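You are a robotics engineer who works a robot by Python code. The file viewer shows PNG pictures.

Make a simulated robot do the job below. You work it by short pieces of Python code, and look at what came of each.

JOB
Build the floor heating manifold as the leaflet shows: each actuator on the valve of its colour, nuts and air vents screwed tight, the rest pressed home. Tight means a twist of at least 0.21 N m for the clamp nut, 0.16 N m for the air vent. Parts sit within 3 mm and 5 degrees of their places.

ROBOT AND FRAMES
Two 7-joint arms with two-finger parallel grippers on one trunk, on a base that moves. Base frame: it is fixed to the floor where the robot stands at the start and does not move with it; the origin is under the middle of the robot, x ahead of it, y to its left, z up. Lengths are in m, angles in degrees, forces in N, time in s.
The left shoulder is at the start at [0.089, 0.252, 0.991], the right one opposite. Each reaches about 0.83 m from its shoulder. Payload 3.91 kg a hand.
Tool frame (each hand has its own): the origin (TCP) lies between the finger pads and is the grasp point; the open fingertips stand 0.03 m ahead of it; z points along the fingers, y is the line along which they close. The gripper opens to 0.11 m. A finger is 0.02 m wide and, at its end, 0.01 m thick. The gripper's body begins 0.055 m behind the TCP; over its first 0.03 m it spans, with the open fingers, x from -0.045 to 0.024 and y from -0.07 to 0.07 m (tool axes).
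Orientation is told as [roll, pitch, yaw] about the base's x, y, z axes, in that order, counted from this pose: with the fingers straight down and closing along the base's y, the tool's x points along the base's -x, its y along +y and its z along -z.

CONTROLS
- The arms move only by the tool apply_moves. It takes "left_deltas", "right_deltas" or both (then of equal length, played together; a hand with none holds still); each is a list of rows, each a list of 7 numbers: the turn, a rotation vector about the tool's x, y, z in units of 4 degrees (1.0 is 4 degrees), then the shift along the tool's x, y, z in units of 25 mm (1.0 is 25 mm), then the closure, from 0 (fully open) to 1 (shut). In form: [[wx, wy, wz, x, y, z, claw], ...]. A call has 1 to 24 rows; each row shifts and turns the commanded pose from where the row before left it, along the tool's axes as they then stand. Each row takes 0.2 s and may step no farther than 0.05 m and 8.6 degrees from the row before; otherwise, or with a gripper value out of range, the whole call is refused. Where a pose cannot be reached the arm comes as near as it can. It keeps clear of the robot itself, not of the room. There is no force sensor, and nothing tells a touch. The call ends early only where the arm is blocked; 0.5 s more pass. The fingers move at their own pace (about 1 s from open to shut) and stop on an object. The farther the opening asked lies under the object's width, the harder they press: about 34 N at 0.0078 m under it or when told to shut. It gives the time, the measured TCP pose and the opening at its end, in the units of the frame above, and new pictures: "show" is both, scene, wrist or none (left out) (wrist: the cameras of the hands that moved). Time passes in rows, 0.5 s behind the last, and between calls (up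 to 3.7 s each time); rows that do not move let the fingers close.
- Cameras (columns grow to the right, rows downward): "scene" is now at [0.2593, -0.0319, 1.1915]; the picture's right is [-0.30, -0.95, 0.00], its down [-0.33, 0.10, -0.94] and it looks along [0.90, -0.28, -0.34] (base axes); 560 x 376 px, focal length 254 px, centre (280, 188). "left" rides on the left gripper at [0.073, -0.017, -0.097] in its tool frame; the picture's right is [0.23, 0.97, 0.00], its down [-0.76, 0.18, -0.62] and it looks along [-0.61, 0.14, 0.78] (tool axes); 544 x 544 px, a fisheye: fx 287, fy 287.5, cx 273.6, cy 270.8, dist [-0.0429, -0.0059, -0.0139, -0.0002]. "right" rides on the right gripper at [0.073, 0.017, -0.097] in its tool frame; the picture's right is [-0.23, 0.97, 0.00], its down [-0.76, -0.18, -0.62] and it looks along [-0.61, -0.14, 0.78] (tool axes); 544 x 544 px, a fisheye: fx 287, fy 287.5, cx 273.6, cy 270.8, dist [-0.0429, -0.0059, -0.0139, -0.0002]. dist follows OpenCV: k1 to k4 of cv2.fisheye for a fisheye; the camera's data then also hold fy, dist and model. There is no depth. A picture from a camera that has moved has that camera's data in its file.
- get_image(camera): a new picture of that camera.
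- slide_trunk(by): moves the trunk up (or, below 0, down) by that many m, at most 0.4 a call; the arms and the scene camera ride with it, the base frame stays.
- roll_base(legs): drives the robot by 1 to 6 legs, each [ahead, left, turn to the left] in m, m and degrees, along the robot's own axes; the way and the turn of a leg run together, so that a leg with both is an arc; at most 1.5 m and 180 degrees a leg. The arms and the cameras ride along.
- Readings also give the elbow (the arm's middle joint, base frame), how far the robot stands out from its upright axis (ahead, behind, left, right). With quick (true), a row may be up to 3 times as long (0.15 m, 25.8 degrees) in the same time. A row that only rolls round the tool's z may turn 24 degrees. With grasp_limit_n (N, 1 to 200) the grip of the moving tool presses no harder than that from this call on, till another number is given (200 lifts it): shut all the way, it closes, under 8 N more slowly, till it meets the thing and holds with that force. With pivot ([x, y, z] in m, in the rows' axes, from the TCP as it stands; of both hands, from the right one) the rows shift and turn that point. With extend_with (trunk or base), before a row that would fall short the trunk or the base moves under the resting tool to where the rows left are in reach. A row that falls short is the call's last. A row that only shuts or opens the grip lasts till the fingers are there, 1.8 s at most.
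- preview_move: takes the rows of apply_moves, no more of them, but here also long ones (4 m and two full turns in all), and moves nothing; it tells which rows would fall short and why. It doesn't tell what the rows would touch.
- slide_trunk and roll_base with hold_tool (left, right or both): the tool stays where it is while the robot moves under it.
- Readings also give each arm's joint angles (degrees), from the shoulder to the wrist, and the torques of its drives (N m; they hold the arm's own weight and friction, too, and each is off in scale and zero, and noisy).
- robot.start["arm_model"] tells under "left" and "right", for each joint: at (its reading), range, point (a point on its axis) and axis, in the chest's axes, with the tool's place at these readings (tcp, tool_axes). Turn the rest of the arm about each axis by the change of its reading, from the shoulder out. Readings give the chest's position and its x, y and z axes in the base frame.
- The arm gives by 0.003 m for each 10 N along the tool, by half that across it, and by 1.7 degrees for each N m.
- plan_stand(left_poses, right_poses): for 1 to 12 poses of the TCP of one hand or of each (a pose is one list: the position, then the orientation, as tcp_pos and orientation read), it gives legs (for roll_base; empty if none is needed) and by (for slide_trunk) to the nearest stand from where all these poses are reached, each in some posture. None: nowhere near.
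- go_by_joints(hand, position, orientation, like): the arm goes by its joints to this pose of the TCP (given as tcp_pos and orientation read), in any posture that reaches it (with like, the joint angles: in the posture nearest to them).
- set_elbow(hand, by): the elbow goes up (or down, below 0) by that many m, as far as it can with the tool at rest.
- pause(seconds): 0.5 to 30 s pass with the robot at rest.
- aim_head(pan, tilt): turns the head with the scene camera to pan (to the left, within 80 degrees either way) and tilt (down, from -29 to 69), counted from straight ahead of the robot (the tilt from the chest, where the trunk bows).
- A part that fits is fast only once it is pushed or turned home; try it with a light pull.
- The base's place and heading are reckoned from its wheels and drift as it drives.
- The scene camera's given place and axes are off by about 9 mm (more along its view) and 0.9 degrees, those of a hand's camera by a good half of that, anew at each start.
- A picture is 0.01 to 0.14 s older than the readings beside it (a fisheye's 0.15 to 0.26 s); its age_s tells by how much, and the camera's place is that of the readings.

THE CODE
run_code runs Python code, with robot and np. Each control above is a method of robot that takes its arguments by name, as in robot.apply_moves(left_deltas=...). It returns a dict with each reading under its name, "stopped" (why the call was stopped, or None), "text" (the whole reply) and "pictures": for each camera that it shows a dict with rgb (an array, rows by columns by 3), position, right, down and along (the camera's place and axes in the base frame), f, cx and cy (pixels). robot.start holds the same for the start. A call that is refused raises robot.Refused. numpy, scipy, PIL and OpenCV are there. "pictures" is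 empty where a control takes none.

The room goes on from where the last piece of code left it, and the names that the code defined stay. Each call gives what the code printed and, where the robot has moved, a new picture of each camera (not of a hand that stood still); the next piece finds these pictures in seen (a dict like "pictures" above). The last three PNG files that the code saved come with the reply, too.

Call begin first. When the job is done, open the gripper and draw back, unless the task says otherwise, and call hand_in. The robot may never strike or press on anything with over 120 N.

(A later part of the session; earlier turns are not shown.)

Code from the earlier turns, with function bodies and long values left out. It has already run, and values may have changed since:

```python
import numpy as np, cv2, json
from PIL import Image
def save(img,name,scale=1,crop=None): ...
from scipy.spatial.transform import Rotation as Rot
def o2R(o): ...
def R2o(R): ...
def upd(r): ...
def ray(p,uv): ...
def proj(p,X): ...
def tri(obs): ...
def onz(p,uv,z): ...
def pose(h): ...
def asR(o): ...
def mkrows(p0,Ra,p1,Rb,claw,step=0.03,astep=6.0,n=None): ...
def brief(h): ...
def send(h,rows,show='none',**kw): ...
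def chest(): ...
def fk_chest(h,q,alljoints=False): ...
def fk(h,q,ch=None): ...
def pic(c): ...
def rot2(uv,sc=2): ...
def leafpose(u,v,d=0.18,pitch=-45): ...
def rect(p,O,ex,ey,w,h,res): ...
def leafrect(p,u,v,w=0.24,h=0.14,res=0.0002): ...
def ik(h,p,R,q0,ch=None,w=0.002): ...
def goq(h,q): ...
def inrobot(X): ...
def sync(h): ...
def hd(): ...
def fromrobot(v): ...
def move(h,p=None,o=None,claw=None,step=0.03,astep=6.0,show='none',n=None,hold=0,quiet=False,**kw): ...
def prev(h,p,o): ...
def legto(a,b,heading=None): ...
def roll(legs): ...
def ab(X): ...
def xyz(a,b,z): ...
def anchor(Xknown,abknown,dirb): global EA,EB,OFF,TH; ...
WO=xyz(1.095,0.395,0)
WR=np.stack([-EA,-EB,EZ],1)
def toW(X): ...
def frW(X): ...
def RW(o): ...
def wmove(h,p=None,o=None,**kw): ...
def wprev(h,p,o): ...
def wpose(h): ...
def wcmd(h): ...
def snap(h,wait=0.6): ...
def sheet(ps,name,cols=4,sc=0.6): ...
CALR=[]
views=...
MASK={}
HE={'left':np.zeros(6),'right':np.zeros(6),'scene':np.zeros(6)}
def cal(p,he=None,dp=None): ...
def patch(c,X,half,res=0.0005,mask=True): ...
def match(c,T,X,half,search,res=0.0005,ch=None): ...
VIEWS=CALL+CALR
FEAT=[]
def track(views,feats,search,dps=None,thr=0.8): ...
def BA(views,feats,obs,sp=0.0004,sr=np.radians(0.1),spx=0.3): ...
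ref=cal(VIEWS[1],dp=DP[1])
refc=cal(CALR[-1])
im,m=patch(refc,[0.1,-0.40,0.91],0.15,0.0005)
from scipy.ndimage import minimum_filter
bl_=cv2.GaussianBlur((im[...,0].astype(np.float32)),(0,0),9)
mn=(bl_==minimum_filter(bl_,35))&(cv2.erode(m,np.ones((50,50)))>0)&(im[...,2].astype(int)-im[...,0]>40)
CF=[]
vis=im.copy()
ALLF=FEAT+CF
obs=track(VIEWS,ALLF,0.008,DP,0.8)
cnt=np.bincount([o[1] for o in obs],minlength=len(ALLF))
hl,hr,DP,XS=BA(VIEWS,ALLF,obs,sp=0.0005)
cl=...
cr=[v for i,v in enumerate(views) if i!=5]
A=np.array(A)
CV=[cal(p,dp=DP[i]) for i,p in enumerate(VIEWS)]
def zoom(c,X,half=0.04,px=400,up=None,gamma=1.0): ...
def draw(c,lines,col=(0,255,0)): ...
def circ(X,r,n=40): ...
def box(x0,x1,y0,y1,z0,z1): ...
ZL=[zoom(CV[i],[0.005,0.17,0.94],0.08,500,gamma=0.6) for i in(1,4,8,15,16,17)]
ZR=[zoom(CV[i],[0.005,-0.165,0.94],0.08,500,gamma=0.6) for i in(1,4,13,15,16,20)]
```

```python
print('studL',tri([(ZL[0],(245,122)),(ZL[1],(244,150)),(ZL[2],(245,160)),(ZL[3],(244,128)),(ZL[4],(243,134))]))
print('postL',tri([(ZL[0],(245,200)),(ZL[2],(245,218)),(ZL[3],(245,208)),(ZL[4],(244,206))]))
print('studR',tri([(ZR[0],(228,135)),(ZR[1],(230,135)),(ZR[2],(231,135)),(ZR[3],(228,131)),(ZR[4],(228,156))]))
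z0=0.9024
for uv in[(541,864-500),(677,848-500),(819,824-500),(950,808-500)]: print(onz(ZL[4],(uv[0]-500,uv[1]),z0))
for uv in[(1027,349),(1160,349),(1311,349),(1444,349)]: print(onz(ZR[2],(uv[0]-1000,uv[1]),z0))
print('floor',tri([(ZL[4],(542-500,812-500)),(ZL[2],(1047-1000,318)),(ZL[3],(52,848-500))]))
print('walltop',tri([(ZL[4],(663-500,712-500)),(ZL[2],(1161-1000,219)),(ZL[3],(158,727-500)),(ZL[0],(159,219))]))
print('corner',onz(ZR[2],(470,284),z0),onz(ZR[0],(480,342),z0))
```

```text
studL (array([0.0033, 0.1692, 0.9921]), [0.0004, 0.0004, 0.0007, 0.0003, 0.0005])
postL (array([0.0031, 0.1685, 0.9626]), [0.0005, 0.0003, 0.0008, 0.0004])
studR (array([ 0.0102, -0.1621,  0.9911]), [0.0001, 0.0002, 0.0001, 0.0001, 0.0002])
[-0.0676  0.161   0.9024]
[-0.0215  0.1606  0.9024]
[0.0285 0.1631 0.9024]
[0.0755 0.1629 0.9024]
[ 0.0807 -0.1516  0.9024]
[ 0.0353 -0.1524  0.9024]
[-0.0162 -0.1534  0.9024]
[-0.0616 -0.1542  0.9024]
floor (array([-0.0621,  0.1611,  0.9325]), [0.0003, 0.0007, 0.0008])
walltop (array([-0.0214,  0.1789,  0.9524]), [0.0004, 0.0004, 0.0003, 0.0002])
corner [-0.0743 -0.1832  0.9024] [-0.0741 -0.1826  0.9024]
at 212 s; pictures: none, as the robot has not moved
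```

```python
from scipy.ndimage import map_coordinates
def Rz(d): c,s=np.cos(np.radians(d)),np.sin(np.radians(d)); return np.array([[c,-s,0],[s,c,0],[0,0,1.]])
def B(c,half,R=None,use=True): return dict(k='b',c=np.array(c,float),h=np.array(half,float),R=np.eye(3) if R is None else R,use=use)
def C(c,r,hh,R=None,use=True): return dict(k='c',c=np.array(c,float),r=r,hh=hh,R=np.eye(3) if R is None else R,use=use)
def Cz(x,y,z0,z1,r,use=True): return C([x,y,(z0+z1)/2],r,(z1-z0)/2,use=use)
def place(prims,t,R): return [dict(p,c=np.array(t)+R@p['c'],R=R@p['R']) for p in prims]
def samples(prims,cam,ns=8,nc=28):
    P=[];T=[];I=[]
    s=(np.arange(ns)+.5)/ns*1.7-.85
    for n,p in enumerate(prims):
        if not p['use']: continue
        R=p['R']; 
        if p['k']=='b':
            for ax in range(3):
                o=[a for a in range(3) if a!=ax]
                for s1 in(-1,1):
                    for s2 in(-1,1):
                        L=np.zeros((ns,3));L[:,ax]=s;L[:,o[0]]=s1;L[:,o[1]]=s2
                        P.append(p['c']+(L*p['h'])@R.T);T.append(np.tile(R[:,ax],(ns,1)));I+=[n]*ns
        else:
            t=np.arange(nc)/nc*2*np.pi
            u=p['use'] if isinstance(p['use'],str) else 'tbs'
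            for s1,ch in((-1,'b'),(1,'t')):
                if ch in u:
                    P.append(p['c']+np.c_[p['r']*np.cos(t),p['r']*np.sin(t),s1*p['hh']+0*t]@R.T);T.append(np.c_[-np.sin(t),np.cos(t),0*t]@R.T);I+=[n]*nc
            if 's' in u:
                v=R.T@(cam-p['c']); d=np.hypot(v[0],v[1]); a0=np.arctan2(v[1],v[0]); da=np.arccos(min(1,p['r']/max(d,1e-9)))
                for a in(a0-da,a0+da):
                    P.append(p['c']+np.c_[p['r']*np.cos(a)+0*s,p['r']*np.sin(a)+0*s,s*p['hh']]@R.T);T.append(np.tile(R[:,2],(ns,1)));I+=[n]*ns
    return np.vstack(P),np.vstack(T),np.array(I)
def visible(prims,cam,P,eps=0.0002):
    vis=np.ones(len(P),bool)
    for p in prims:
        o=p['R'].T@(cam-p['c']); D=(P-cam)@p['R']; D=np.where(abs(D)<1e-12,1e-12,D)
        if p['k']=='b':
            h=p['h']-eps; t1=(-h-o)/D; t2=(h-o)/D; tn=np.minimum(t1,t2).max(1); tf=np.maximum(t1,t2).min(1)
        else:
            hh=max(p['hh']-eps,1e-5); t1=(-hh-o[2])/D[:,2]; t2=(hh-o[2])/D[:,2]
            a=D[:,0]**2+D[:,1]**2; b=o[0]*D[:,0]+o[1]*D[:,1]; c=o[0]**2+o[1]**2-(p['r']-eps)**2; dd=b*b-a*c; sq=np.sqrt(np.maximum(dd,0))
            tn=np.maximum(np.minimum(t1,t2),(-b-sq)/a); tf=np.where(dd>0,np.minimum(np.maximum(t1,t2),(-b+sq)/a),-1)
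        vis&=~((tn<tf)&(tn<1)&(tf>0))
    return vis
def gmask(c):
    if 'mask' in c: return c['mask']
    return MASK.get(c.get('hand'),np.full(c['rgb'].shape[:2],255,np.uint8))
def efit(model,x0,cams,sig,ranges=(4,3,2,1.5,1.5),minc=6,verbose=True,ns=8):
    x0=np.array(x0,float); x=x0.copy(); sig=np.array(sig,float); free=np.nonzero(sig>0)[0]
    ims=[cv2.GaussianBlur(255*(c['rgb']/255.)**0.7,(0,0),0.5) for c in cams]
    for rg in ranges:
        pr=model(x); Js=[];rs=[];ws=[]
        dm=[]
        for k in free:
            xx=x.copy(); xx[k]+=sig[k]*1e-3; dm.append(model(xx))
        for c,im in zip(cams,ims):
            P,T,I=samples(pr,c['position'],ns); uv=proj(c,P); v=visible(pr,c['position'],P)
            H,Wd=im.shape[:2]; v&=(uv[:,0]>5)&(uv[:,0]<Wd-6)&(uv[:,1]>5)&(uv[:,1]<H-6)&(((P-c['position'])@c['along'])>0.01)
            ii=np.nonzero(v)[0]; ii=ii[gmask(c)[uv[ii,1].astype(int),uv[ii,0].astype(int)]>0]
            if len(ii)<3: continue
            u=uv[ii]; tg=proj(c,P[ii]+T[ii]*1e-4)-u; tg/=np.linalg.norm(tg,axis=1)[:,None]+1e-12; nm=np.c_[-tg[:,1],tg[:,0]]
            s=np.arange(-rg-0.75,rg+0.76,0.25); prof=0
            for dt in(-0.8,0,0.8):
                Q=u[:,None,:]+s[None,:,None]*nm[:,None,:]+dt*tg[:,None,:]
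                prof=prof+np.stack([map_coordinates(im[...,k],[Q[...,1],Q[...,0]],order=1,mode='nearest') for k in range(3)],-1)/3
            g=np.linalg.norm(prof[:,4:]-prof[:,:-4],axis=2)/np.sqrt(3); ss=s[2:-2]
            pk=(g[:,1:-1]>=g[:,:-2])&(g[:,1:-1]>=g[:,2:]); sc=np.where(pk,g[:,1:-1]*np.exp(-(ss[1:-1]/(rg*1.2))**2),0)
            j=sc.argmax(1)+1; a=np.arange(len(j)); gm=g[a,j]; ok=(sc.max(1)>0)&(gm>minc)
            den=g[a,j-1]-2*gm+g[a,j+1]; d=ss[j]+0.25*0.5*(g[a,j-1]-g[a,j+1])/np.where(abs(den)<1e-9,-1e-9,den)
            J=np.stack([((proj(c,samples(m,c['position'],ns)[0][ii])-u)*nm).sum(1)*1e3 for m in dm],1)
            Js.append(J[ok]);rs.append(d[ok]);ws.append(np.minimum(gm[ok]/25,1))
        J=np.vstack(Js);r=np.concatenate(rs);w0=np.concatenate(ws); dx=np.zeros(len(free)); pri=(x-x0)[free]/sig[free]
        for it in range(6):
            e=r-J@dx; w=w0/(1+(e/(rg*0.35))**2)/0.7**2
            Hh=(J*w[:,None]).T@J+np.eye(len(free)); dx=np.linalg.solve(Hh,(J*w[:,None]).T@r-pri)
        x[free]+=dx*sig[free]
    if verbose: print('efit n',len(r),'med px',np.median(abs(r-J@dx)).round(2))
    return x
def overlay(z,prims,col=(0,255,0)):
    P,T,I=samples(prims,z['position'],24,90); v=visible(prims,z['position'],P); im=z['rgb'].copy()
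    for u in proj(z,P[v]):
        if 0<=u[0]<im.shape[1]-1 and 0<=u[1]<im.shape[0]-1: im[int(round(u[1])),int(round(u[0]))]=col
    return im
def plate_local(d):
    sy,cx,cw,ct,zf,zw,wt,zp,rp,zs,rs,z0=d; pr=[]
    for s in(-1,1):
        pr+= [Cz(0,s*sy,z0,zp,rp),Cz(0,s*sy,zp,zs,rs)]
        for t in(-1,1):
            pr.append(B([t*cx,s*sy,(z0+zf)/2],[cw,ct,(zf-z0)/2]))
            for u in(-1,1): pr.append(B([t*cx+u*(cw-wt/2),s*sy,(zf+zw)/2],[wt/2,ct,(zw-zf)/2]))
    return pr
def plate_model(x): return place(plate_local(x[3:]),[x[0],x[1],0],Rz(x[2]))
x0=[0.0068,0.0035,1.2, 0.1655,0.0485,0.023,0.009,0.9325,0.9524,0.005,0.9625,0.008,0.9915,0.004,0.9024]
xp=efit(plate_model,x0,CV[:27],[.002,.002,.5]+[0.001]*12,ranges=(2,1.5,1.2,1.2)); print(xp)
sheet([overlay(z,plate_model(xp)) for z in [ZL[0],ZL[2],ZL[4],ZR[0],ZR[2],ZR[5]]],'a.png',3,1)
```

```text
efit n 13887 med px 0.27
[0.0069 0.0042 1.1508 0.1659 0.0482 0.0233 0.0097 0.933  0.9531 0.0063 0.9618 0.0086 0.9912 0.0037 0.9033]
at 212 s; pictures: a.png
```

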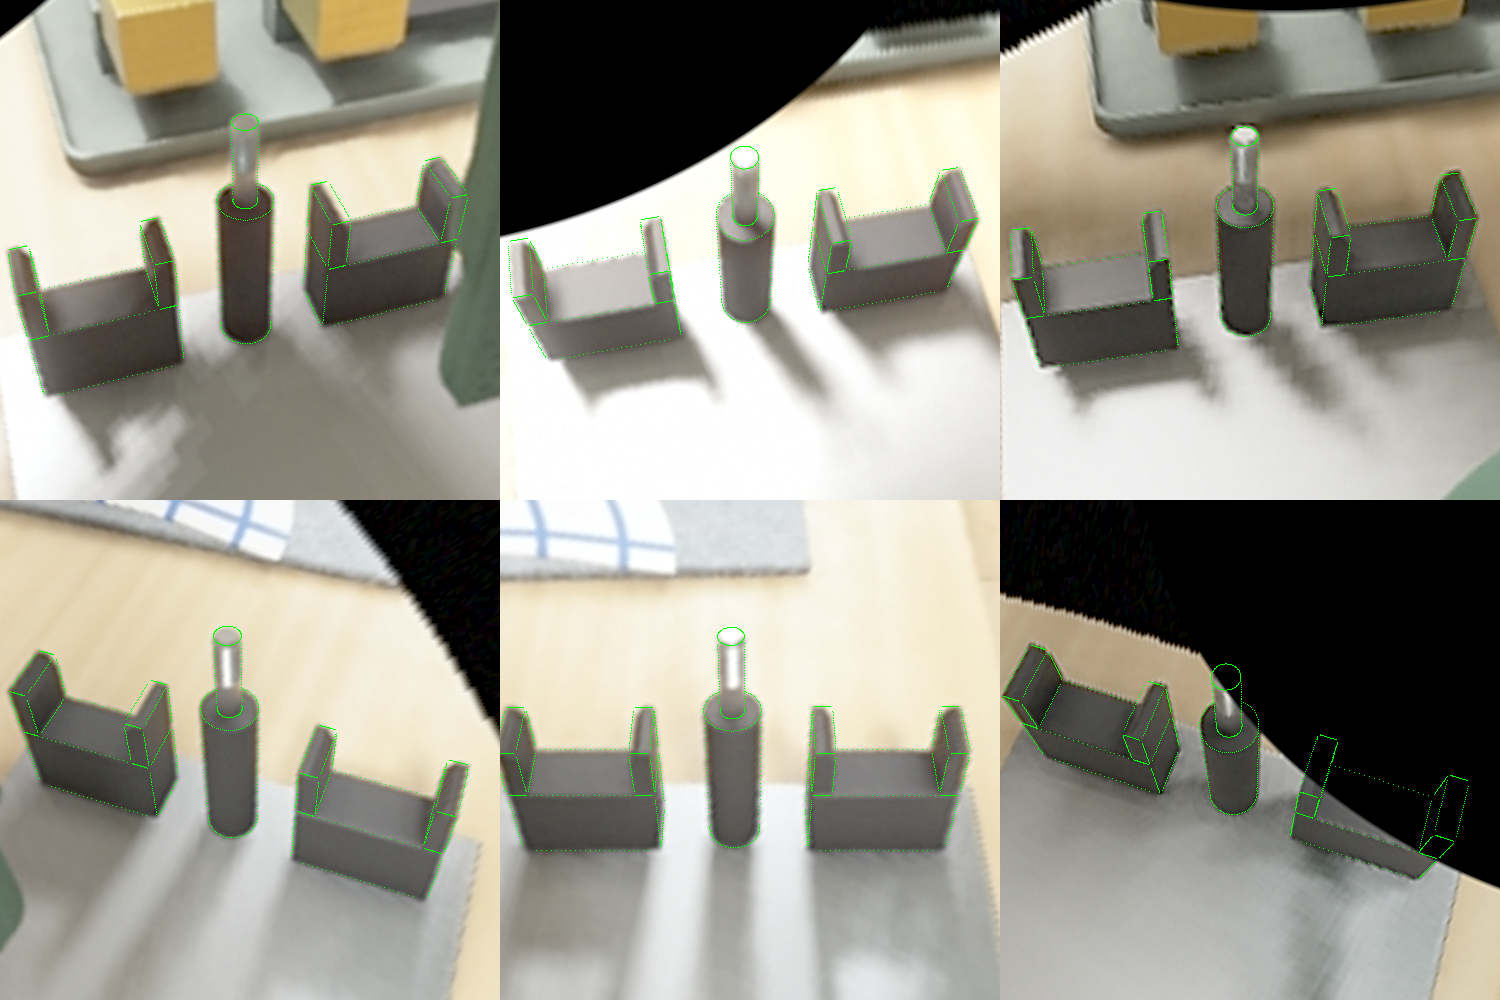

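```python
def rebase(x,y,yaw):
    global WO,WR
    WO=frW([x,y,0]); WR=WR@Rz(yaw)
for f in ALLF: f['X']=Rz(xp[2]).T@(f['X']-[xp[0],xp[1],0])
rebase(*xp[:3]); PD=xp[3:].copy(); PLATE=plate_local(PD)
CV=[cal(p,dp=DP[i]) for i,p in enumerate(VIEWS)]
for f in FEAT: f['T']=patch(CV[1],f['X'],0.011)[0]
TV=[]
for p,o in [([0.06,0.33,1.08],[0,0,0]),([0.07,0.45,1.08],[0,0,0]),([0.04,0.57,1.08],[10,0,0]),([0.06,0.52,1.08],[0,0,60]),([0.05,0.40,1.08],[0,0,80]),([0.17,0.38,1.08],[0,-10,0]),([0.20,0.50,1.08],[15,-20,20]),([0.05,0.42,1.08],[0,0,-80])]:
    t=wprev('left',p,o)
    if 'every' not in t: print(p,o,t); continue
    wmove('left',p,o); TV.append(snap('left'))
sheet(TV,'a.png',3,1)
```

```text
left t 212.9 pos [ 1.0357 -0.0342  1.08  ] err mm [ 1.1 -1.   0. ] rot [-0.4 -0.3  0.1] w 0.1099 q [131.0, 72.3, -95.1, 94.7, 96.0, -101.6, 23.5]
left t 214.9 pos [ 1.0195 -0.1519  1.0795] err mm [ 2.   0.5 -0.5] rot [-0.2 -0.4 -0. ] w 0.1099 q [128.8, 72.9, -94.1, 72.8, 91.1, -102.2, 0.5]
left t 216.9 pos [ 1.0402 -0.2738  1.0807] err mm [-0.2  0.1  0.7] rot [-0.1 -0.4 -0.1] w 0.1099 q [128.5, 74.6, -92.8, 58.6, 77.2, -100.0, -17.8]
left t 220.1 pos [ 1.0227 -0.2223  1.0803] err mm [-0.7  0.5  0.3] rot [-0.3 -0.6  0.2] w 0.1099 q [125.0, 71.4, -88.6, 57.4, 85.8, -103.4, 46.4]
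left t 222.1 pos [ 1.0406 -0.1029  1.0796] err mm [ 0.2  0.7 -0.4] rot [-0.3 -0.2 -0.3] w 0.1099 q [125.2, 76.2, -88.6, 86.8, 92.0, -103.8, 91.3]
left t 226.0 pos [ 0.9206 -0.0758  1.0785] err mm [-1.2  0.8 -1.5] rot [-0.2 -0.5  0.1] w 0.1099 q [121.4, 59.9, -87.7, 66.1, 88.7, -91.7, 7.0]
left t 228.0 pos [ 0.8845 -0.1958  1.0792] err mm [-0.3 -1.1 -0.8] rot [-0.1 -0.6  0.1] w 0.1099 q [123.3, 54.8, -90.1, 47.3, 69.4, -84.1, 15.1]
left t 232.6 pos [ 1.0386 -0.1233  1.0801] err mm [-0.7  0.3  0.1] rot [ 0.1 -0.3 -0. ] w 0.1099 q [124.7, 76.5, -87.2, 83.2, 91.1, -104.5, -72.4]
at 233 s; pictures: scene, left, a.png
```

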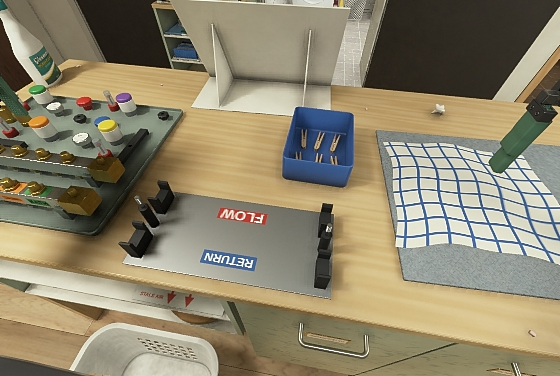

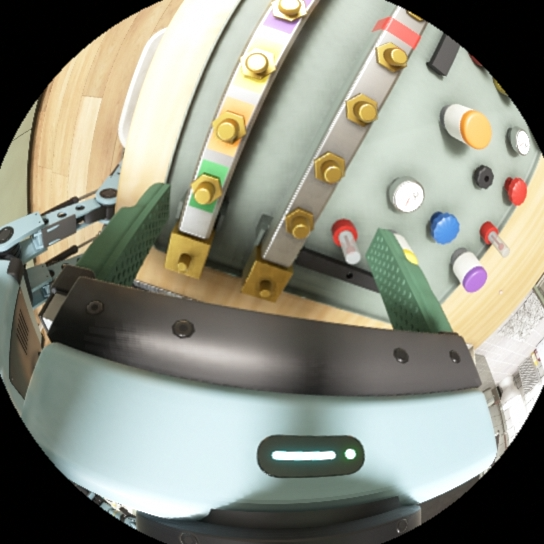

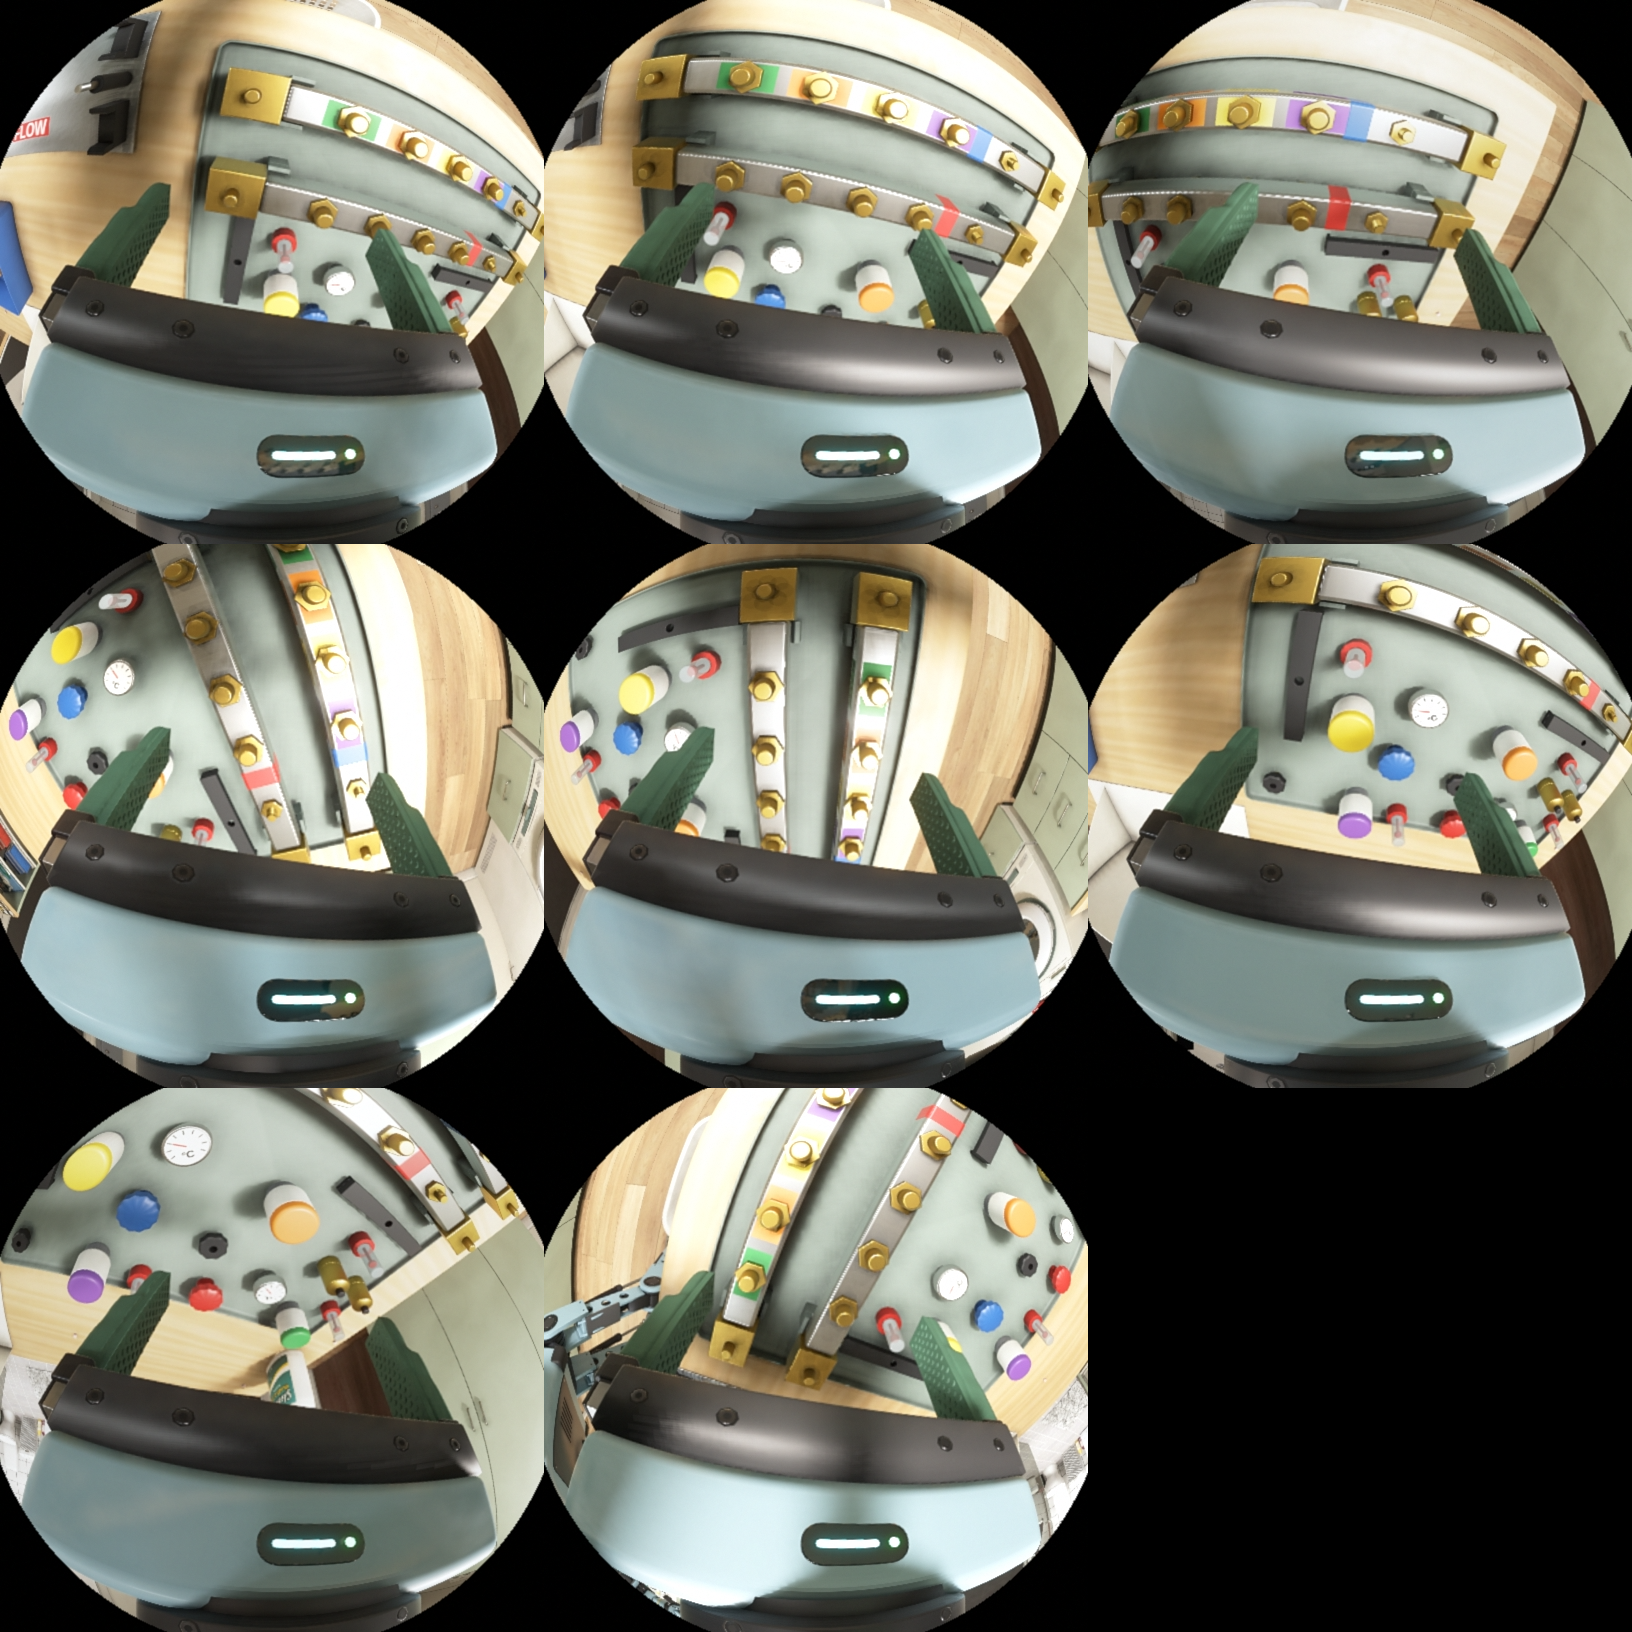

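```python
TC=[cal(p) for p in TV]
def T(*a):
    X,e=tri([(TC[i],uv) for i,uv in a]); return X,max(e)
for nm,a in dict(bE1=[(0,(251,97)),(1,(107,76)),(4,(342,54))],bG=[(0,(353,125)),(1,(198,76)),(4,(332,144))],bO=[(0,(413,148)),(1,(276,87)),(7,(227,129))],bY=[(1,(349,109)),(2,(152,110)),(7,(256,64))],bP=[(1,(416,133)),(2,(229,116))],bV=[(1,(470,162)),(2,(319,132))],bE2=[(1,(514,195)),(2,(406,160))],
  rE1=[(0,(229,198)),(1,(102,171)),(4,(219,47))],r1=[(0,(322,215)),(1,(184,180)),(4,(219,142))],r2=[(1,(251,187)),(4,(222,209))],r4=[(1,(378,218)),(2,(212,216))],rV=[(1,(433,236)),(2,(288,226))],rE2=[(1,(483,256)),(2,(369,238))],
  yel=[(0,(282,303)),(1,(177,281)),(5,(262,186))],ora=[(1,(332,296)),(5,(432,219)),(6,(295,135))],pur=[(5,(266,281)),(6,(85,198)),(7,(475,279))],blue=[(5,(309,219)),(6,(138,124)),(7,(445,229))],th1=[(0,(340,282)),(5,(340,167)),(6,(187,56))],th2=[(6,(270,204)),(7,(521,141))],red=[(6,(206,210)),(7,(516,191))],nut1=[(5,(186,239)),(6,(21,154))],nut2=[(6,(213,158)),(7,(484,178))],grn=[(6,(295,249)),(5,(443,305))],cl1=[(5,(210,137)),(0,(239,261)),(4,(125,84))],cl2=[(6,(388,135)),(2,(298,253)),(3,(236,277))],fm1=[(0,(285,267)),(5,(265,125))],fm2=[(5,(309,297)),(7,(505,251))],fm3=[(6,(371,177)),(2,(299,302))]).items(): print(nm,*T(*a))
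sheet([zoom(TC[0],[0.0,0.29,0.96],0.07,500,gamma=0.8),zoom(TC[1],[0.0,0.29,0.96],0.07,500,gamma=0.8),zoom(TC[7],[0.0,0.32,0.96],0.07,500,gamma=0.8),zoom(TC[2],[0.0,0.66,0.96],0.07,500,gamma=0.8),zoom(TC[3],[0.0,0.6,0.96],0.07,500,gamma=0.8),zoom(CV[17],[0.0,0.29,0.96],0.07,500,gamma=0.8)],'a.png',3,1)
```

```text
bE1 [0.0061 0.3014 0.9685] 0.0024
bG [0.0067 0.3792 0.9651] 0.0022
bO [0.0055 0.4372 0.966 ] 0.0022
bY [0.0045 0.4925 0.969 ] 0.0017
bP [0.0029 0.5485 0.975 ] 0.0004
bV [0.0026 0.6172 0.9704] 0.0001
bE2 [0.0039 0.7094 0.9656] 0.0001
rE1 [0.0938 0.3013 0.9652] 0.0016
r1 [0.0928 0.3813 0.9642] 0.0005
r2 [0.0893 0.4377 0.9681] 0.0014
r4 [0.0869 0.5483 0.9714] 0.0001
rV [0.0874 0.6135 0.9732] 0.0009
rE2 [0.0867 0.6958 0.9776] 0.0005
yel [0.2165 0.3767 0.9527] 0.0012
ora [0.2    0.5499 0.953 ] 0.0003
pur [0.3472 0.4076 0.9486] 0.0009
blue [0.2627 0.4349 0.9249] 0.001
th1 [0.188  0.4424 0.9312] 0.0013
th2 [0.3026 0.6081 0.9239] 0.001
red [0.3436 0.5457 0.9227] 0.0017
nut1 [0.3429 0.2993 0.908 ] 0.0002
nut2 [0.2789 0.52   0.9157] 0.0
grn [0.2628 0.5884 1.0143] 0.0027
cl1 [0.1915 0.3211 0.9233] 0.002
cl2 [0.1504 0.6549 0.9199] 0.004
fm1 [0.1559 0.3649 0.9633] 0.0003
fm2 [0.3628 0.4678 0.9496] 0.0003
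fm3 [0.1981 0.66   0.9513] 0.005
at 233 s; pictures: a.png
```

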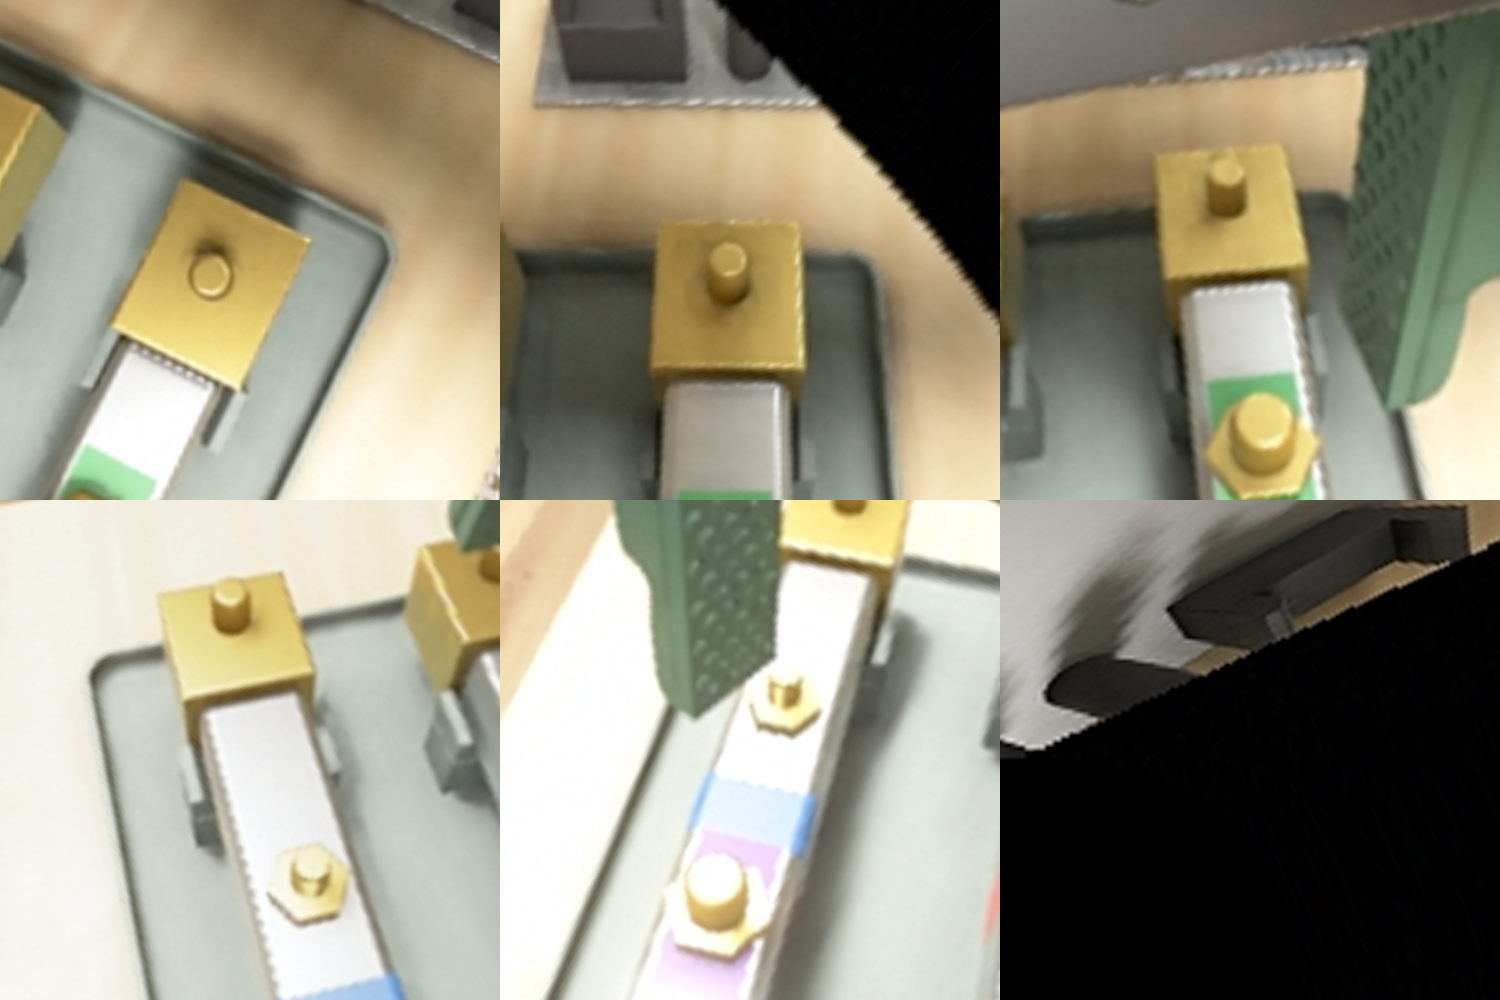

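```python
def bar_local(d):
    tw,th,ey,ew,el,eh,ep,er,v0,vp,vz,vr,ay,az,ar=d
    pr=[B([0,0,th/2],[tw,ey-el,th/2])]
    for s in(-1,1):
        pr+=[B([0,s*ey,th/2],[ew,el,eh]),Cz(0,s*ey,th/2+eh,ep,er,use='ts')]
    for k in range(4): pr+=[Cz(0,v0+k*vp,th+0.006,vz,vr,use='ts'),Cz(0,v0+k*vp,th,th+0.006,0.013,use=False)]
    pr+=[Cz(0,ay,th+0.004,az,ar,use='ts'),Cz(0,ay,th,th+0.004,0.009,use=False)]
    return pr
def bars_model(x): return place(bar_local(x[8:]),x[0:3],Rz(x[3]))+place(bar_local(x[8:]),x[4:7],Rz(x[7]))
x0=[0.0045,0.503,0.921,0.5, 0.090,0.503,0.921,1.0, 0.016,0.032,0.202,0.021,0.023,0.021,0.049,0.005,-0.122,0.056,0.05,0.007,0.114,0.047,0.0035]
xb=efit(bars_model,x0,TC,[.003,.003,.004,1]*2+[0.002]*15,ranges=(5,4,3,2,2,1.5)); print(xb)
sheet([overlay(zoom(TC[i],X,0.11,600,gamma=0.8),bars_model(xb)) for i,X in [(0,[0.04,0.34,0.96]),(1,[0.04,0.36,0.96]),(2,[0.04,0.62,0.96]),(4,[0.04,0.36,0.96]),(3,[0.04,0.56,0.96]),(7,[0.04,0.39,0.96])]],'a.png',3,1)
def rigid(prims,c0):
    c0=np.array(c0,float)
    return lambda x: place(place(prims,-c0,np.eye(3)),c0+x[:3],Rot.from_rotvec(np.radians(x[3:6])).as_matrix())
for i,c in enumerate(TC):
    x=efit(rigid(bars_model(xb),[0.045,0.5,0.95]),np.zeros(6),[c],[.003]*3+[.5]*3,verbose=False); print(i,(x[:3]*1000).round(1),x[3:].round(2))
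```

```text
efit n 4125 med px 0.54
[ 0.0049  0.5036  0.9252  0.0523  0.0899  0.5035  0.9254  0.1617  0.0134  0.0306  0.2     0.0196  0.0238  0.021   0.0508  0.0053 -0.1217  0.0561  0.0527
  0.0069  0.1122  0.0411  0.0045]
0 [ 0.2 -1.1  0.9] [0.41 0.4  0.12]
1 [ 0.2 -0.2 -0.6] [0.21 0.51 0.13]
2 [ 0.1 -0.4  0.4] [0.01 0.52 0.01]
3 [ 0.6  0.9 -0. ] [-0.18  0.16  0.06]
4 [-0.8 -0.1 -0.2] [-0.31 -0.17  0.72]
5 [-1.2 -1.4  0.2] [-0.51  0.23  0.24]
6 [ 0.2 -1.8  1.4] [-0.23  1.03  0.26]
7 [-0.5  0.3 -1.5] [-0.07  0.9  -0.14]
at 233 s; pictures: a.png
```

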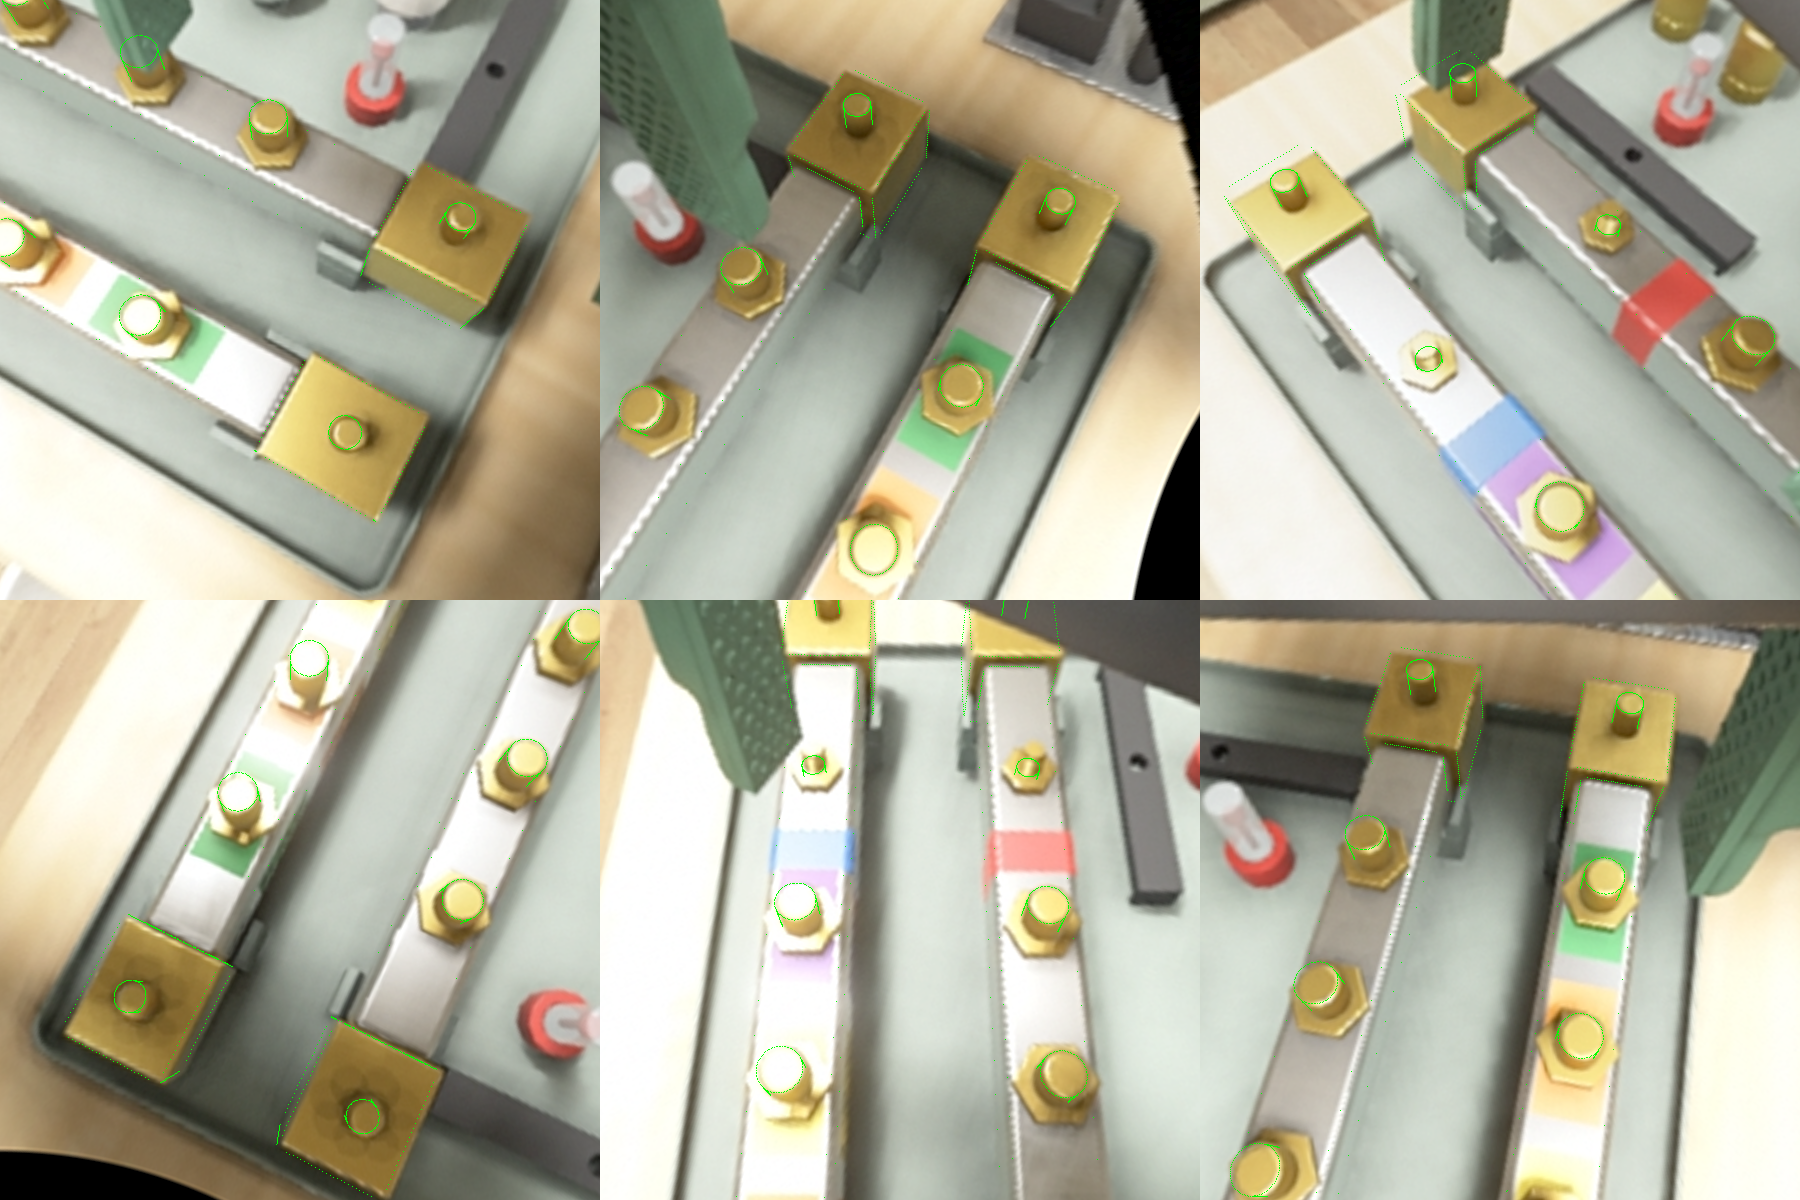

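```python
def shiftcam(c,d):
    D=Rot.from_rotvec(d[3:]).as_matrix(); q=dict(c); q['position']=c['position']+d[:3]
    for k in('right','down','along'): q[k]=D@c[k]
    return q
def efit(model,x0,cams,sig,ranges=(4,3,2,1.5,1.5),minc=6,verbose=True,ns=8,vp=None,ret=False,spx=0.7):
    x0=np.array(x0,float); x=x0.copy(); sig=np.array(sig,float); free=np.nonzero(sig>0)[0]; nf=len(free)
    ims=[cv2.GaussianBlur(255*(c['rgb']/255.)**0.7,(0,0),0.5) for c in cams]
    nv=len(cams) if vp else 0; dv=np.zeros((len(cams),6)); sv=np.array([vp[0]]*3+[np.radians(vp[1])]*3) if vp else None
    for rg in ranges:
        pr=model(x); Js=[];rs=[];ws=[]; dm=[]
        for k in free:
            xx=x.copy(); xx[k]+=sig[k]*1e-3; dm.append(model(xx))
        for ci,(c0,im) in enumerate(zip(cams,ims)):
            c=shiftcam(c0,dv[ci])
            P,T_,I=samples(pr,c['position'],ns); uv=proj(c,P); v=visible(pr,c['position'],P)
            H,Wd=im.shape[:2]; v&=(uv[:,0]>5)&(uv[:,0]<Wd-6)&(uv[:,1]>5)&(uv[:,1]<H-6)&(((P-c['position'])@c['along'])>0.01)
            ii=np.nonzero(v)[0]; ii=ii[gmask(c)[uv[ii,1].astype(int),uv[ii,0].astype(int)]>0]
            if len(ii)<3: continue
            u=uv[ii]; tg=proj(c,P[ii]+T_[ii]*1e-4)-u; tg/=np.linalg.norm(tg,axis=1)[:,None]+1e-12; nm=np.c_[-tg[:,1],tg[:,0]]
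            s=np.arange(-rg-0.75,rg+0.76,0.25); prof=0
            for dt in(-0.8,0,0.8):
                Q=u[:,None,:]+s[None,:,None]*nm[:,None,:]+dt*tg[:,None,:]
                prof=prof+np.stack([map_coordinates(im[...,k],[Q[...,1],Q[...,0]],order=1,mode='nearest') for k in range(3)],-1)/3
            g=np.linalg.norm(prof[:,4:]-prof[:,:-4],axis=2)/np.sqrt(3); ss=s[2:-2]
            pk=(g[:,1:-1]>=g[:,:-2])&(g[:,1:-1]>=g[:,2:]); sc=np.where(pk,g[:,1:-1]*np.exp(-(ss[1:-1]/(rg*1.2))**2),0)
            j=sc.argmax(1)+1; a=np.arange(len(j)); gm=g[a,j]; ok=(sc.max(1)>0)&(gm>minc)
            den=g[a,j-1]-2*gm+g[a,j+1]; d=ss[j]+0.25*0.5*(g[a,j-1]-g[a,j+1])/np.where(abs(den)<1e-9,-1e-9,den)
            J=np.zeros((len(ii),nf+6*nv))
            for k,m in enumerate(dm): J[:,k]=((proj(c,samples(m,c['position'],ns)[0][ii])-u)*nm).sum(1)*1e3
            if vp:
                for k in range(6):
                    e=np.zeros(6); e[k]=sv[k]*1e-3; J[:,nf+6*ci+k]=((proj(shiftcam(c,e),P[ii])-u)*nm).sum(1)*1e3
            Js.append(J[ok]);rs.append(d[ok]);ws.append(np.minimum(gm[ok]/25,1))
        J=np.vstack(Js);r=np.concatenate(rs);w0=np.concatenate(ws); dx=np.zeros(J.shape[1]); pri=(x-x0)[free]/sig[free]
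        if vp: pri=np.r_[pri,(dv/sv).ravel()]
        for it in range(6):
            e=r-J@dx; w=w0/(1+(e/(rg*0.35))**2)/spx**2
            Hh=(J*w[:,None]).T@J+np.eye(len(dx)); dx=np.linalg.solve(Hh,(J*w[:,None]).T@r-pri)
        x[free]+=dx[:nf]*sig[free]
        if vp: dv+=dx[nf:].reshape(-1,6)*sv
    if verbose: print('efit n',len(r),'med px',np.median(abs(r-J@dx)).round(2))
    if ret: return x,[shiftcam(c,d) for c,d in zip(cams,dv)],dv
    return x
def bar_local(d):
    tw,th,yi,ew,l1,l2,eh,ep,er,v0,vp,vz,vr,ay,az,ar=d
    pr=[B([0,0,th/2],[tw,yi,th/2])]
    for s,l in((-1,l1),(1,l2)):
        pr+=[B([0,s*(yi+l/2),th/2],[ew,l/2,eh]),Cz(0,s*(yi+l/2),th/2+eh,ep,er,use='ts')]
    for k in range(4): pr+=[Cz(0,v0+k*vp,th+0.008,vz,vr,use='ts'),Cz(0,v0+k*vp,th,th+0.008,0.013,use=False)]
    pr+=[Cz(0,ay,th+0.005,az,ar,use='ts'),Cz(0,ay,th,th+0.005,0.009,use=False)]
    return pr
x0=[0.0049,0.5036,0.925,0.1, 0.090,0.5035,0.925,0.1, 0.015,0.030,0.177,0.020,0.046,0.040,0.020,0.050,0.005,-0.122,0.056,0.0525,0.007,0.112,0.046,0.004]
xb,TC2,dv=efit(bars_model,x0,TC,[.003,.003,.004,1]*2+[0.001]*16,ranges=(3,3,2,2,1.5,1.5),vp=(0.0007,0.15),ret=True); print(xb); print(np.c_[dv[:,:3]*1000,np.degrees(dv[:,3:])].round(2))
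sheet([overlay(zoom(TC2[i],X,0.09,600,gamma=0.8),bars_model(xb)) for i,X in [(0,[0.04,0.34,0.96]),(1,[0.04,0.36,0.96]),(2,[0.04,0.65,0.96]),(4,[0.04,0.36,0.96]),(3,[0.04,0.6,0.96]),(7,[0.04,0.39,0.96])]],'a.png',3,1)
```

```text
efit n 4330 med px 0.44
[ 0.0048  0.5034  0.925   0.244   0.0903  0.5036  0.9247  0.2794  0.0135  0.0298  0.1774  0.0199  0.0465  0.0409  0.0207  0.0521  0.0052 -0.1221  0.056
  0.0527  0.0069  0.1125  0.0432  0.0048]
[[ 0.36  1.03 -0.47 -0.25  0.01  0.07]
 [ 0.36  0.51  0.85 -0.2   0.11  0.06]
 [-0.37  0.15  0.11  0.01  0.04  0.14]
 [-0.4  -0.69 -0.88  0.09  0.04  0.1 ]
 [-0.29 -0.98  0.28 -0.02  0.08 -0.47]
 [ 0.56  0.51 -0.57  0.02 -0.12 -0.03]
 [-0.33  0.01  0.08  0.05 -0.1  -0.15]
 [ 0.09 -0.54  0.6  -0.14 -0.17  0.25]]
at 233 s; pictures: a.png
```

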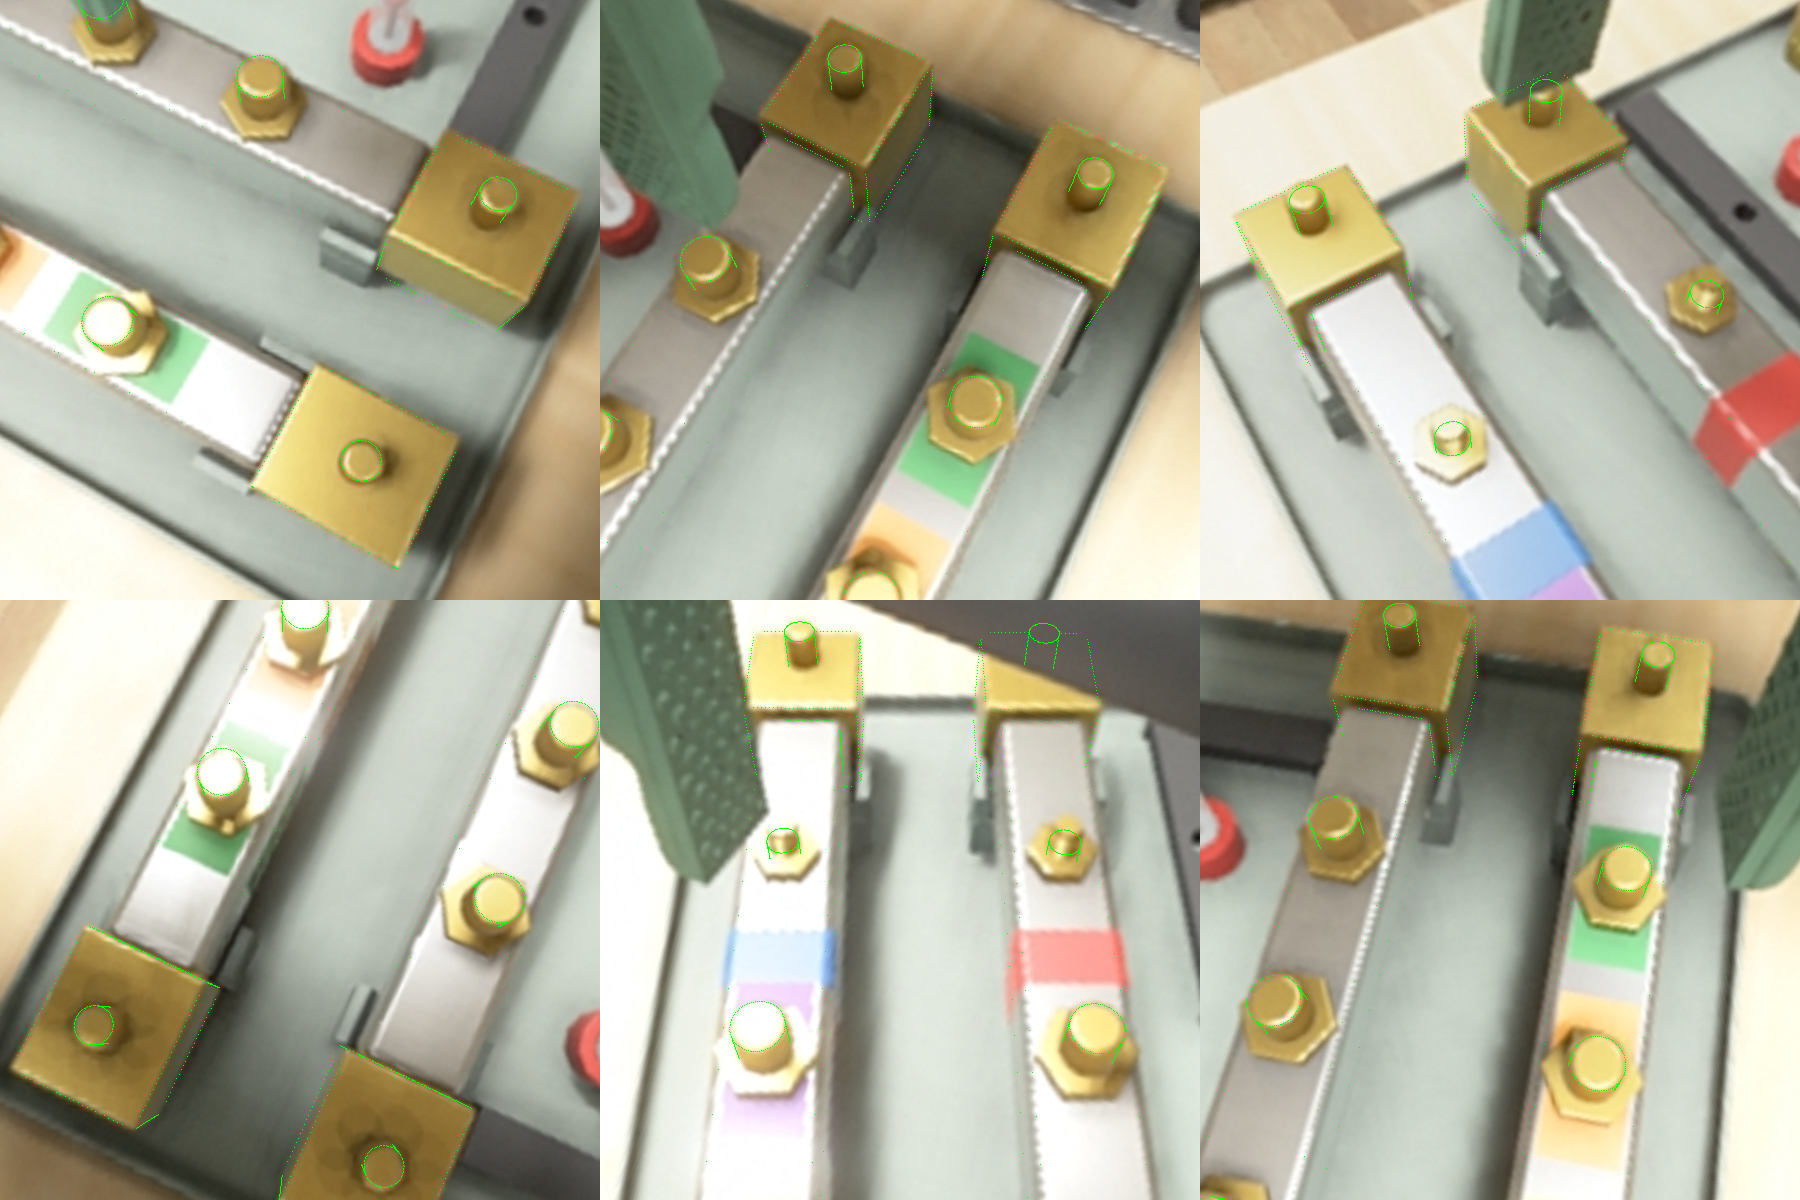

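```python
BD=xb[8:].copy(); BD[0]=0.0145; BD[14]=0.047; BD[15]=0.0038; BAR=bar_local(BD)
def toolW(p): return toW(p['tool'][0]), WR.T@p['tool'][1]
def fingers_local(w,dx=0,dy=0,dz=0,hw=0.01):
    pr=[]
    for s in(-1,1):
        pr.append(B([dx,dy+s*(w/2+0.005),dz+0.02],[hw,0.005,0.01])); pr.append(B([dx,dy+s*(w/2+0.008),dz-0.0225],[hw,0.008,0.0325]))
    return pr
def claw_for(w): return float(np.clip(1-w/0.11,0,1))
wmove('left',[0.005,0.493,1.04],[0,0,-89.8],claw=claw_for(0.06),hold=3)
s1=snap('left'); c=cal(s1); t,R=toolW(s1)
pr=place(fingers_local(s1['w']),t,R)
z=zoom(c,t+R@[0,0,0.01],0.06,900,up=R[:,0]); Image.fromarray(overlay(z,pr+bars_model(xb),(255,0,255))).save('a.png')
```

```text
left t 234.6 pos [ 1.0801 -0.1999  1.0416] err mm [ 0.2 -0.8  1.6] rot [ 0.1 -0.4  0.1] w 0.0602 q [120.3, 85.1, -87.2, 80.4, 89.1, -100.1, -93.7]
at 235 s; pictures: scene, left, a.png
```

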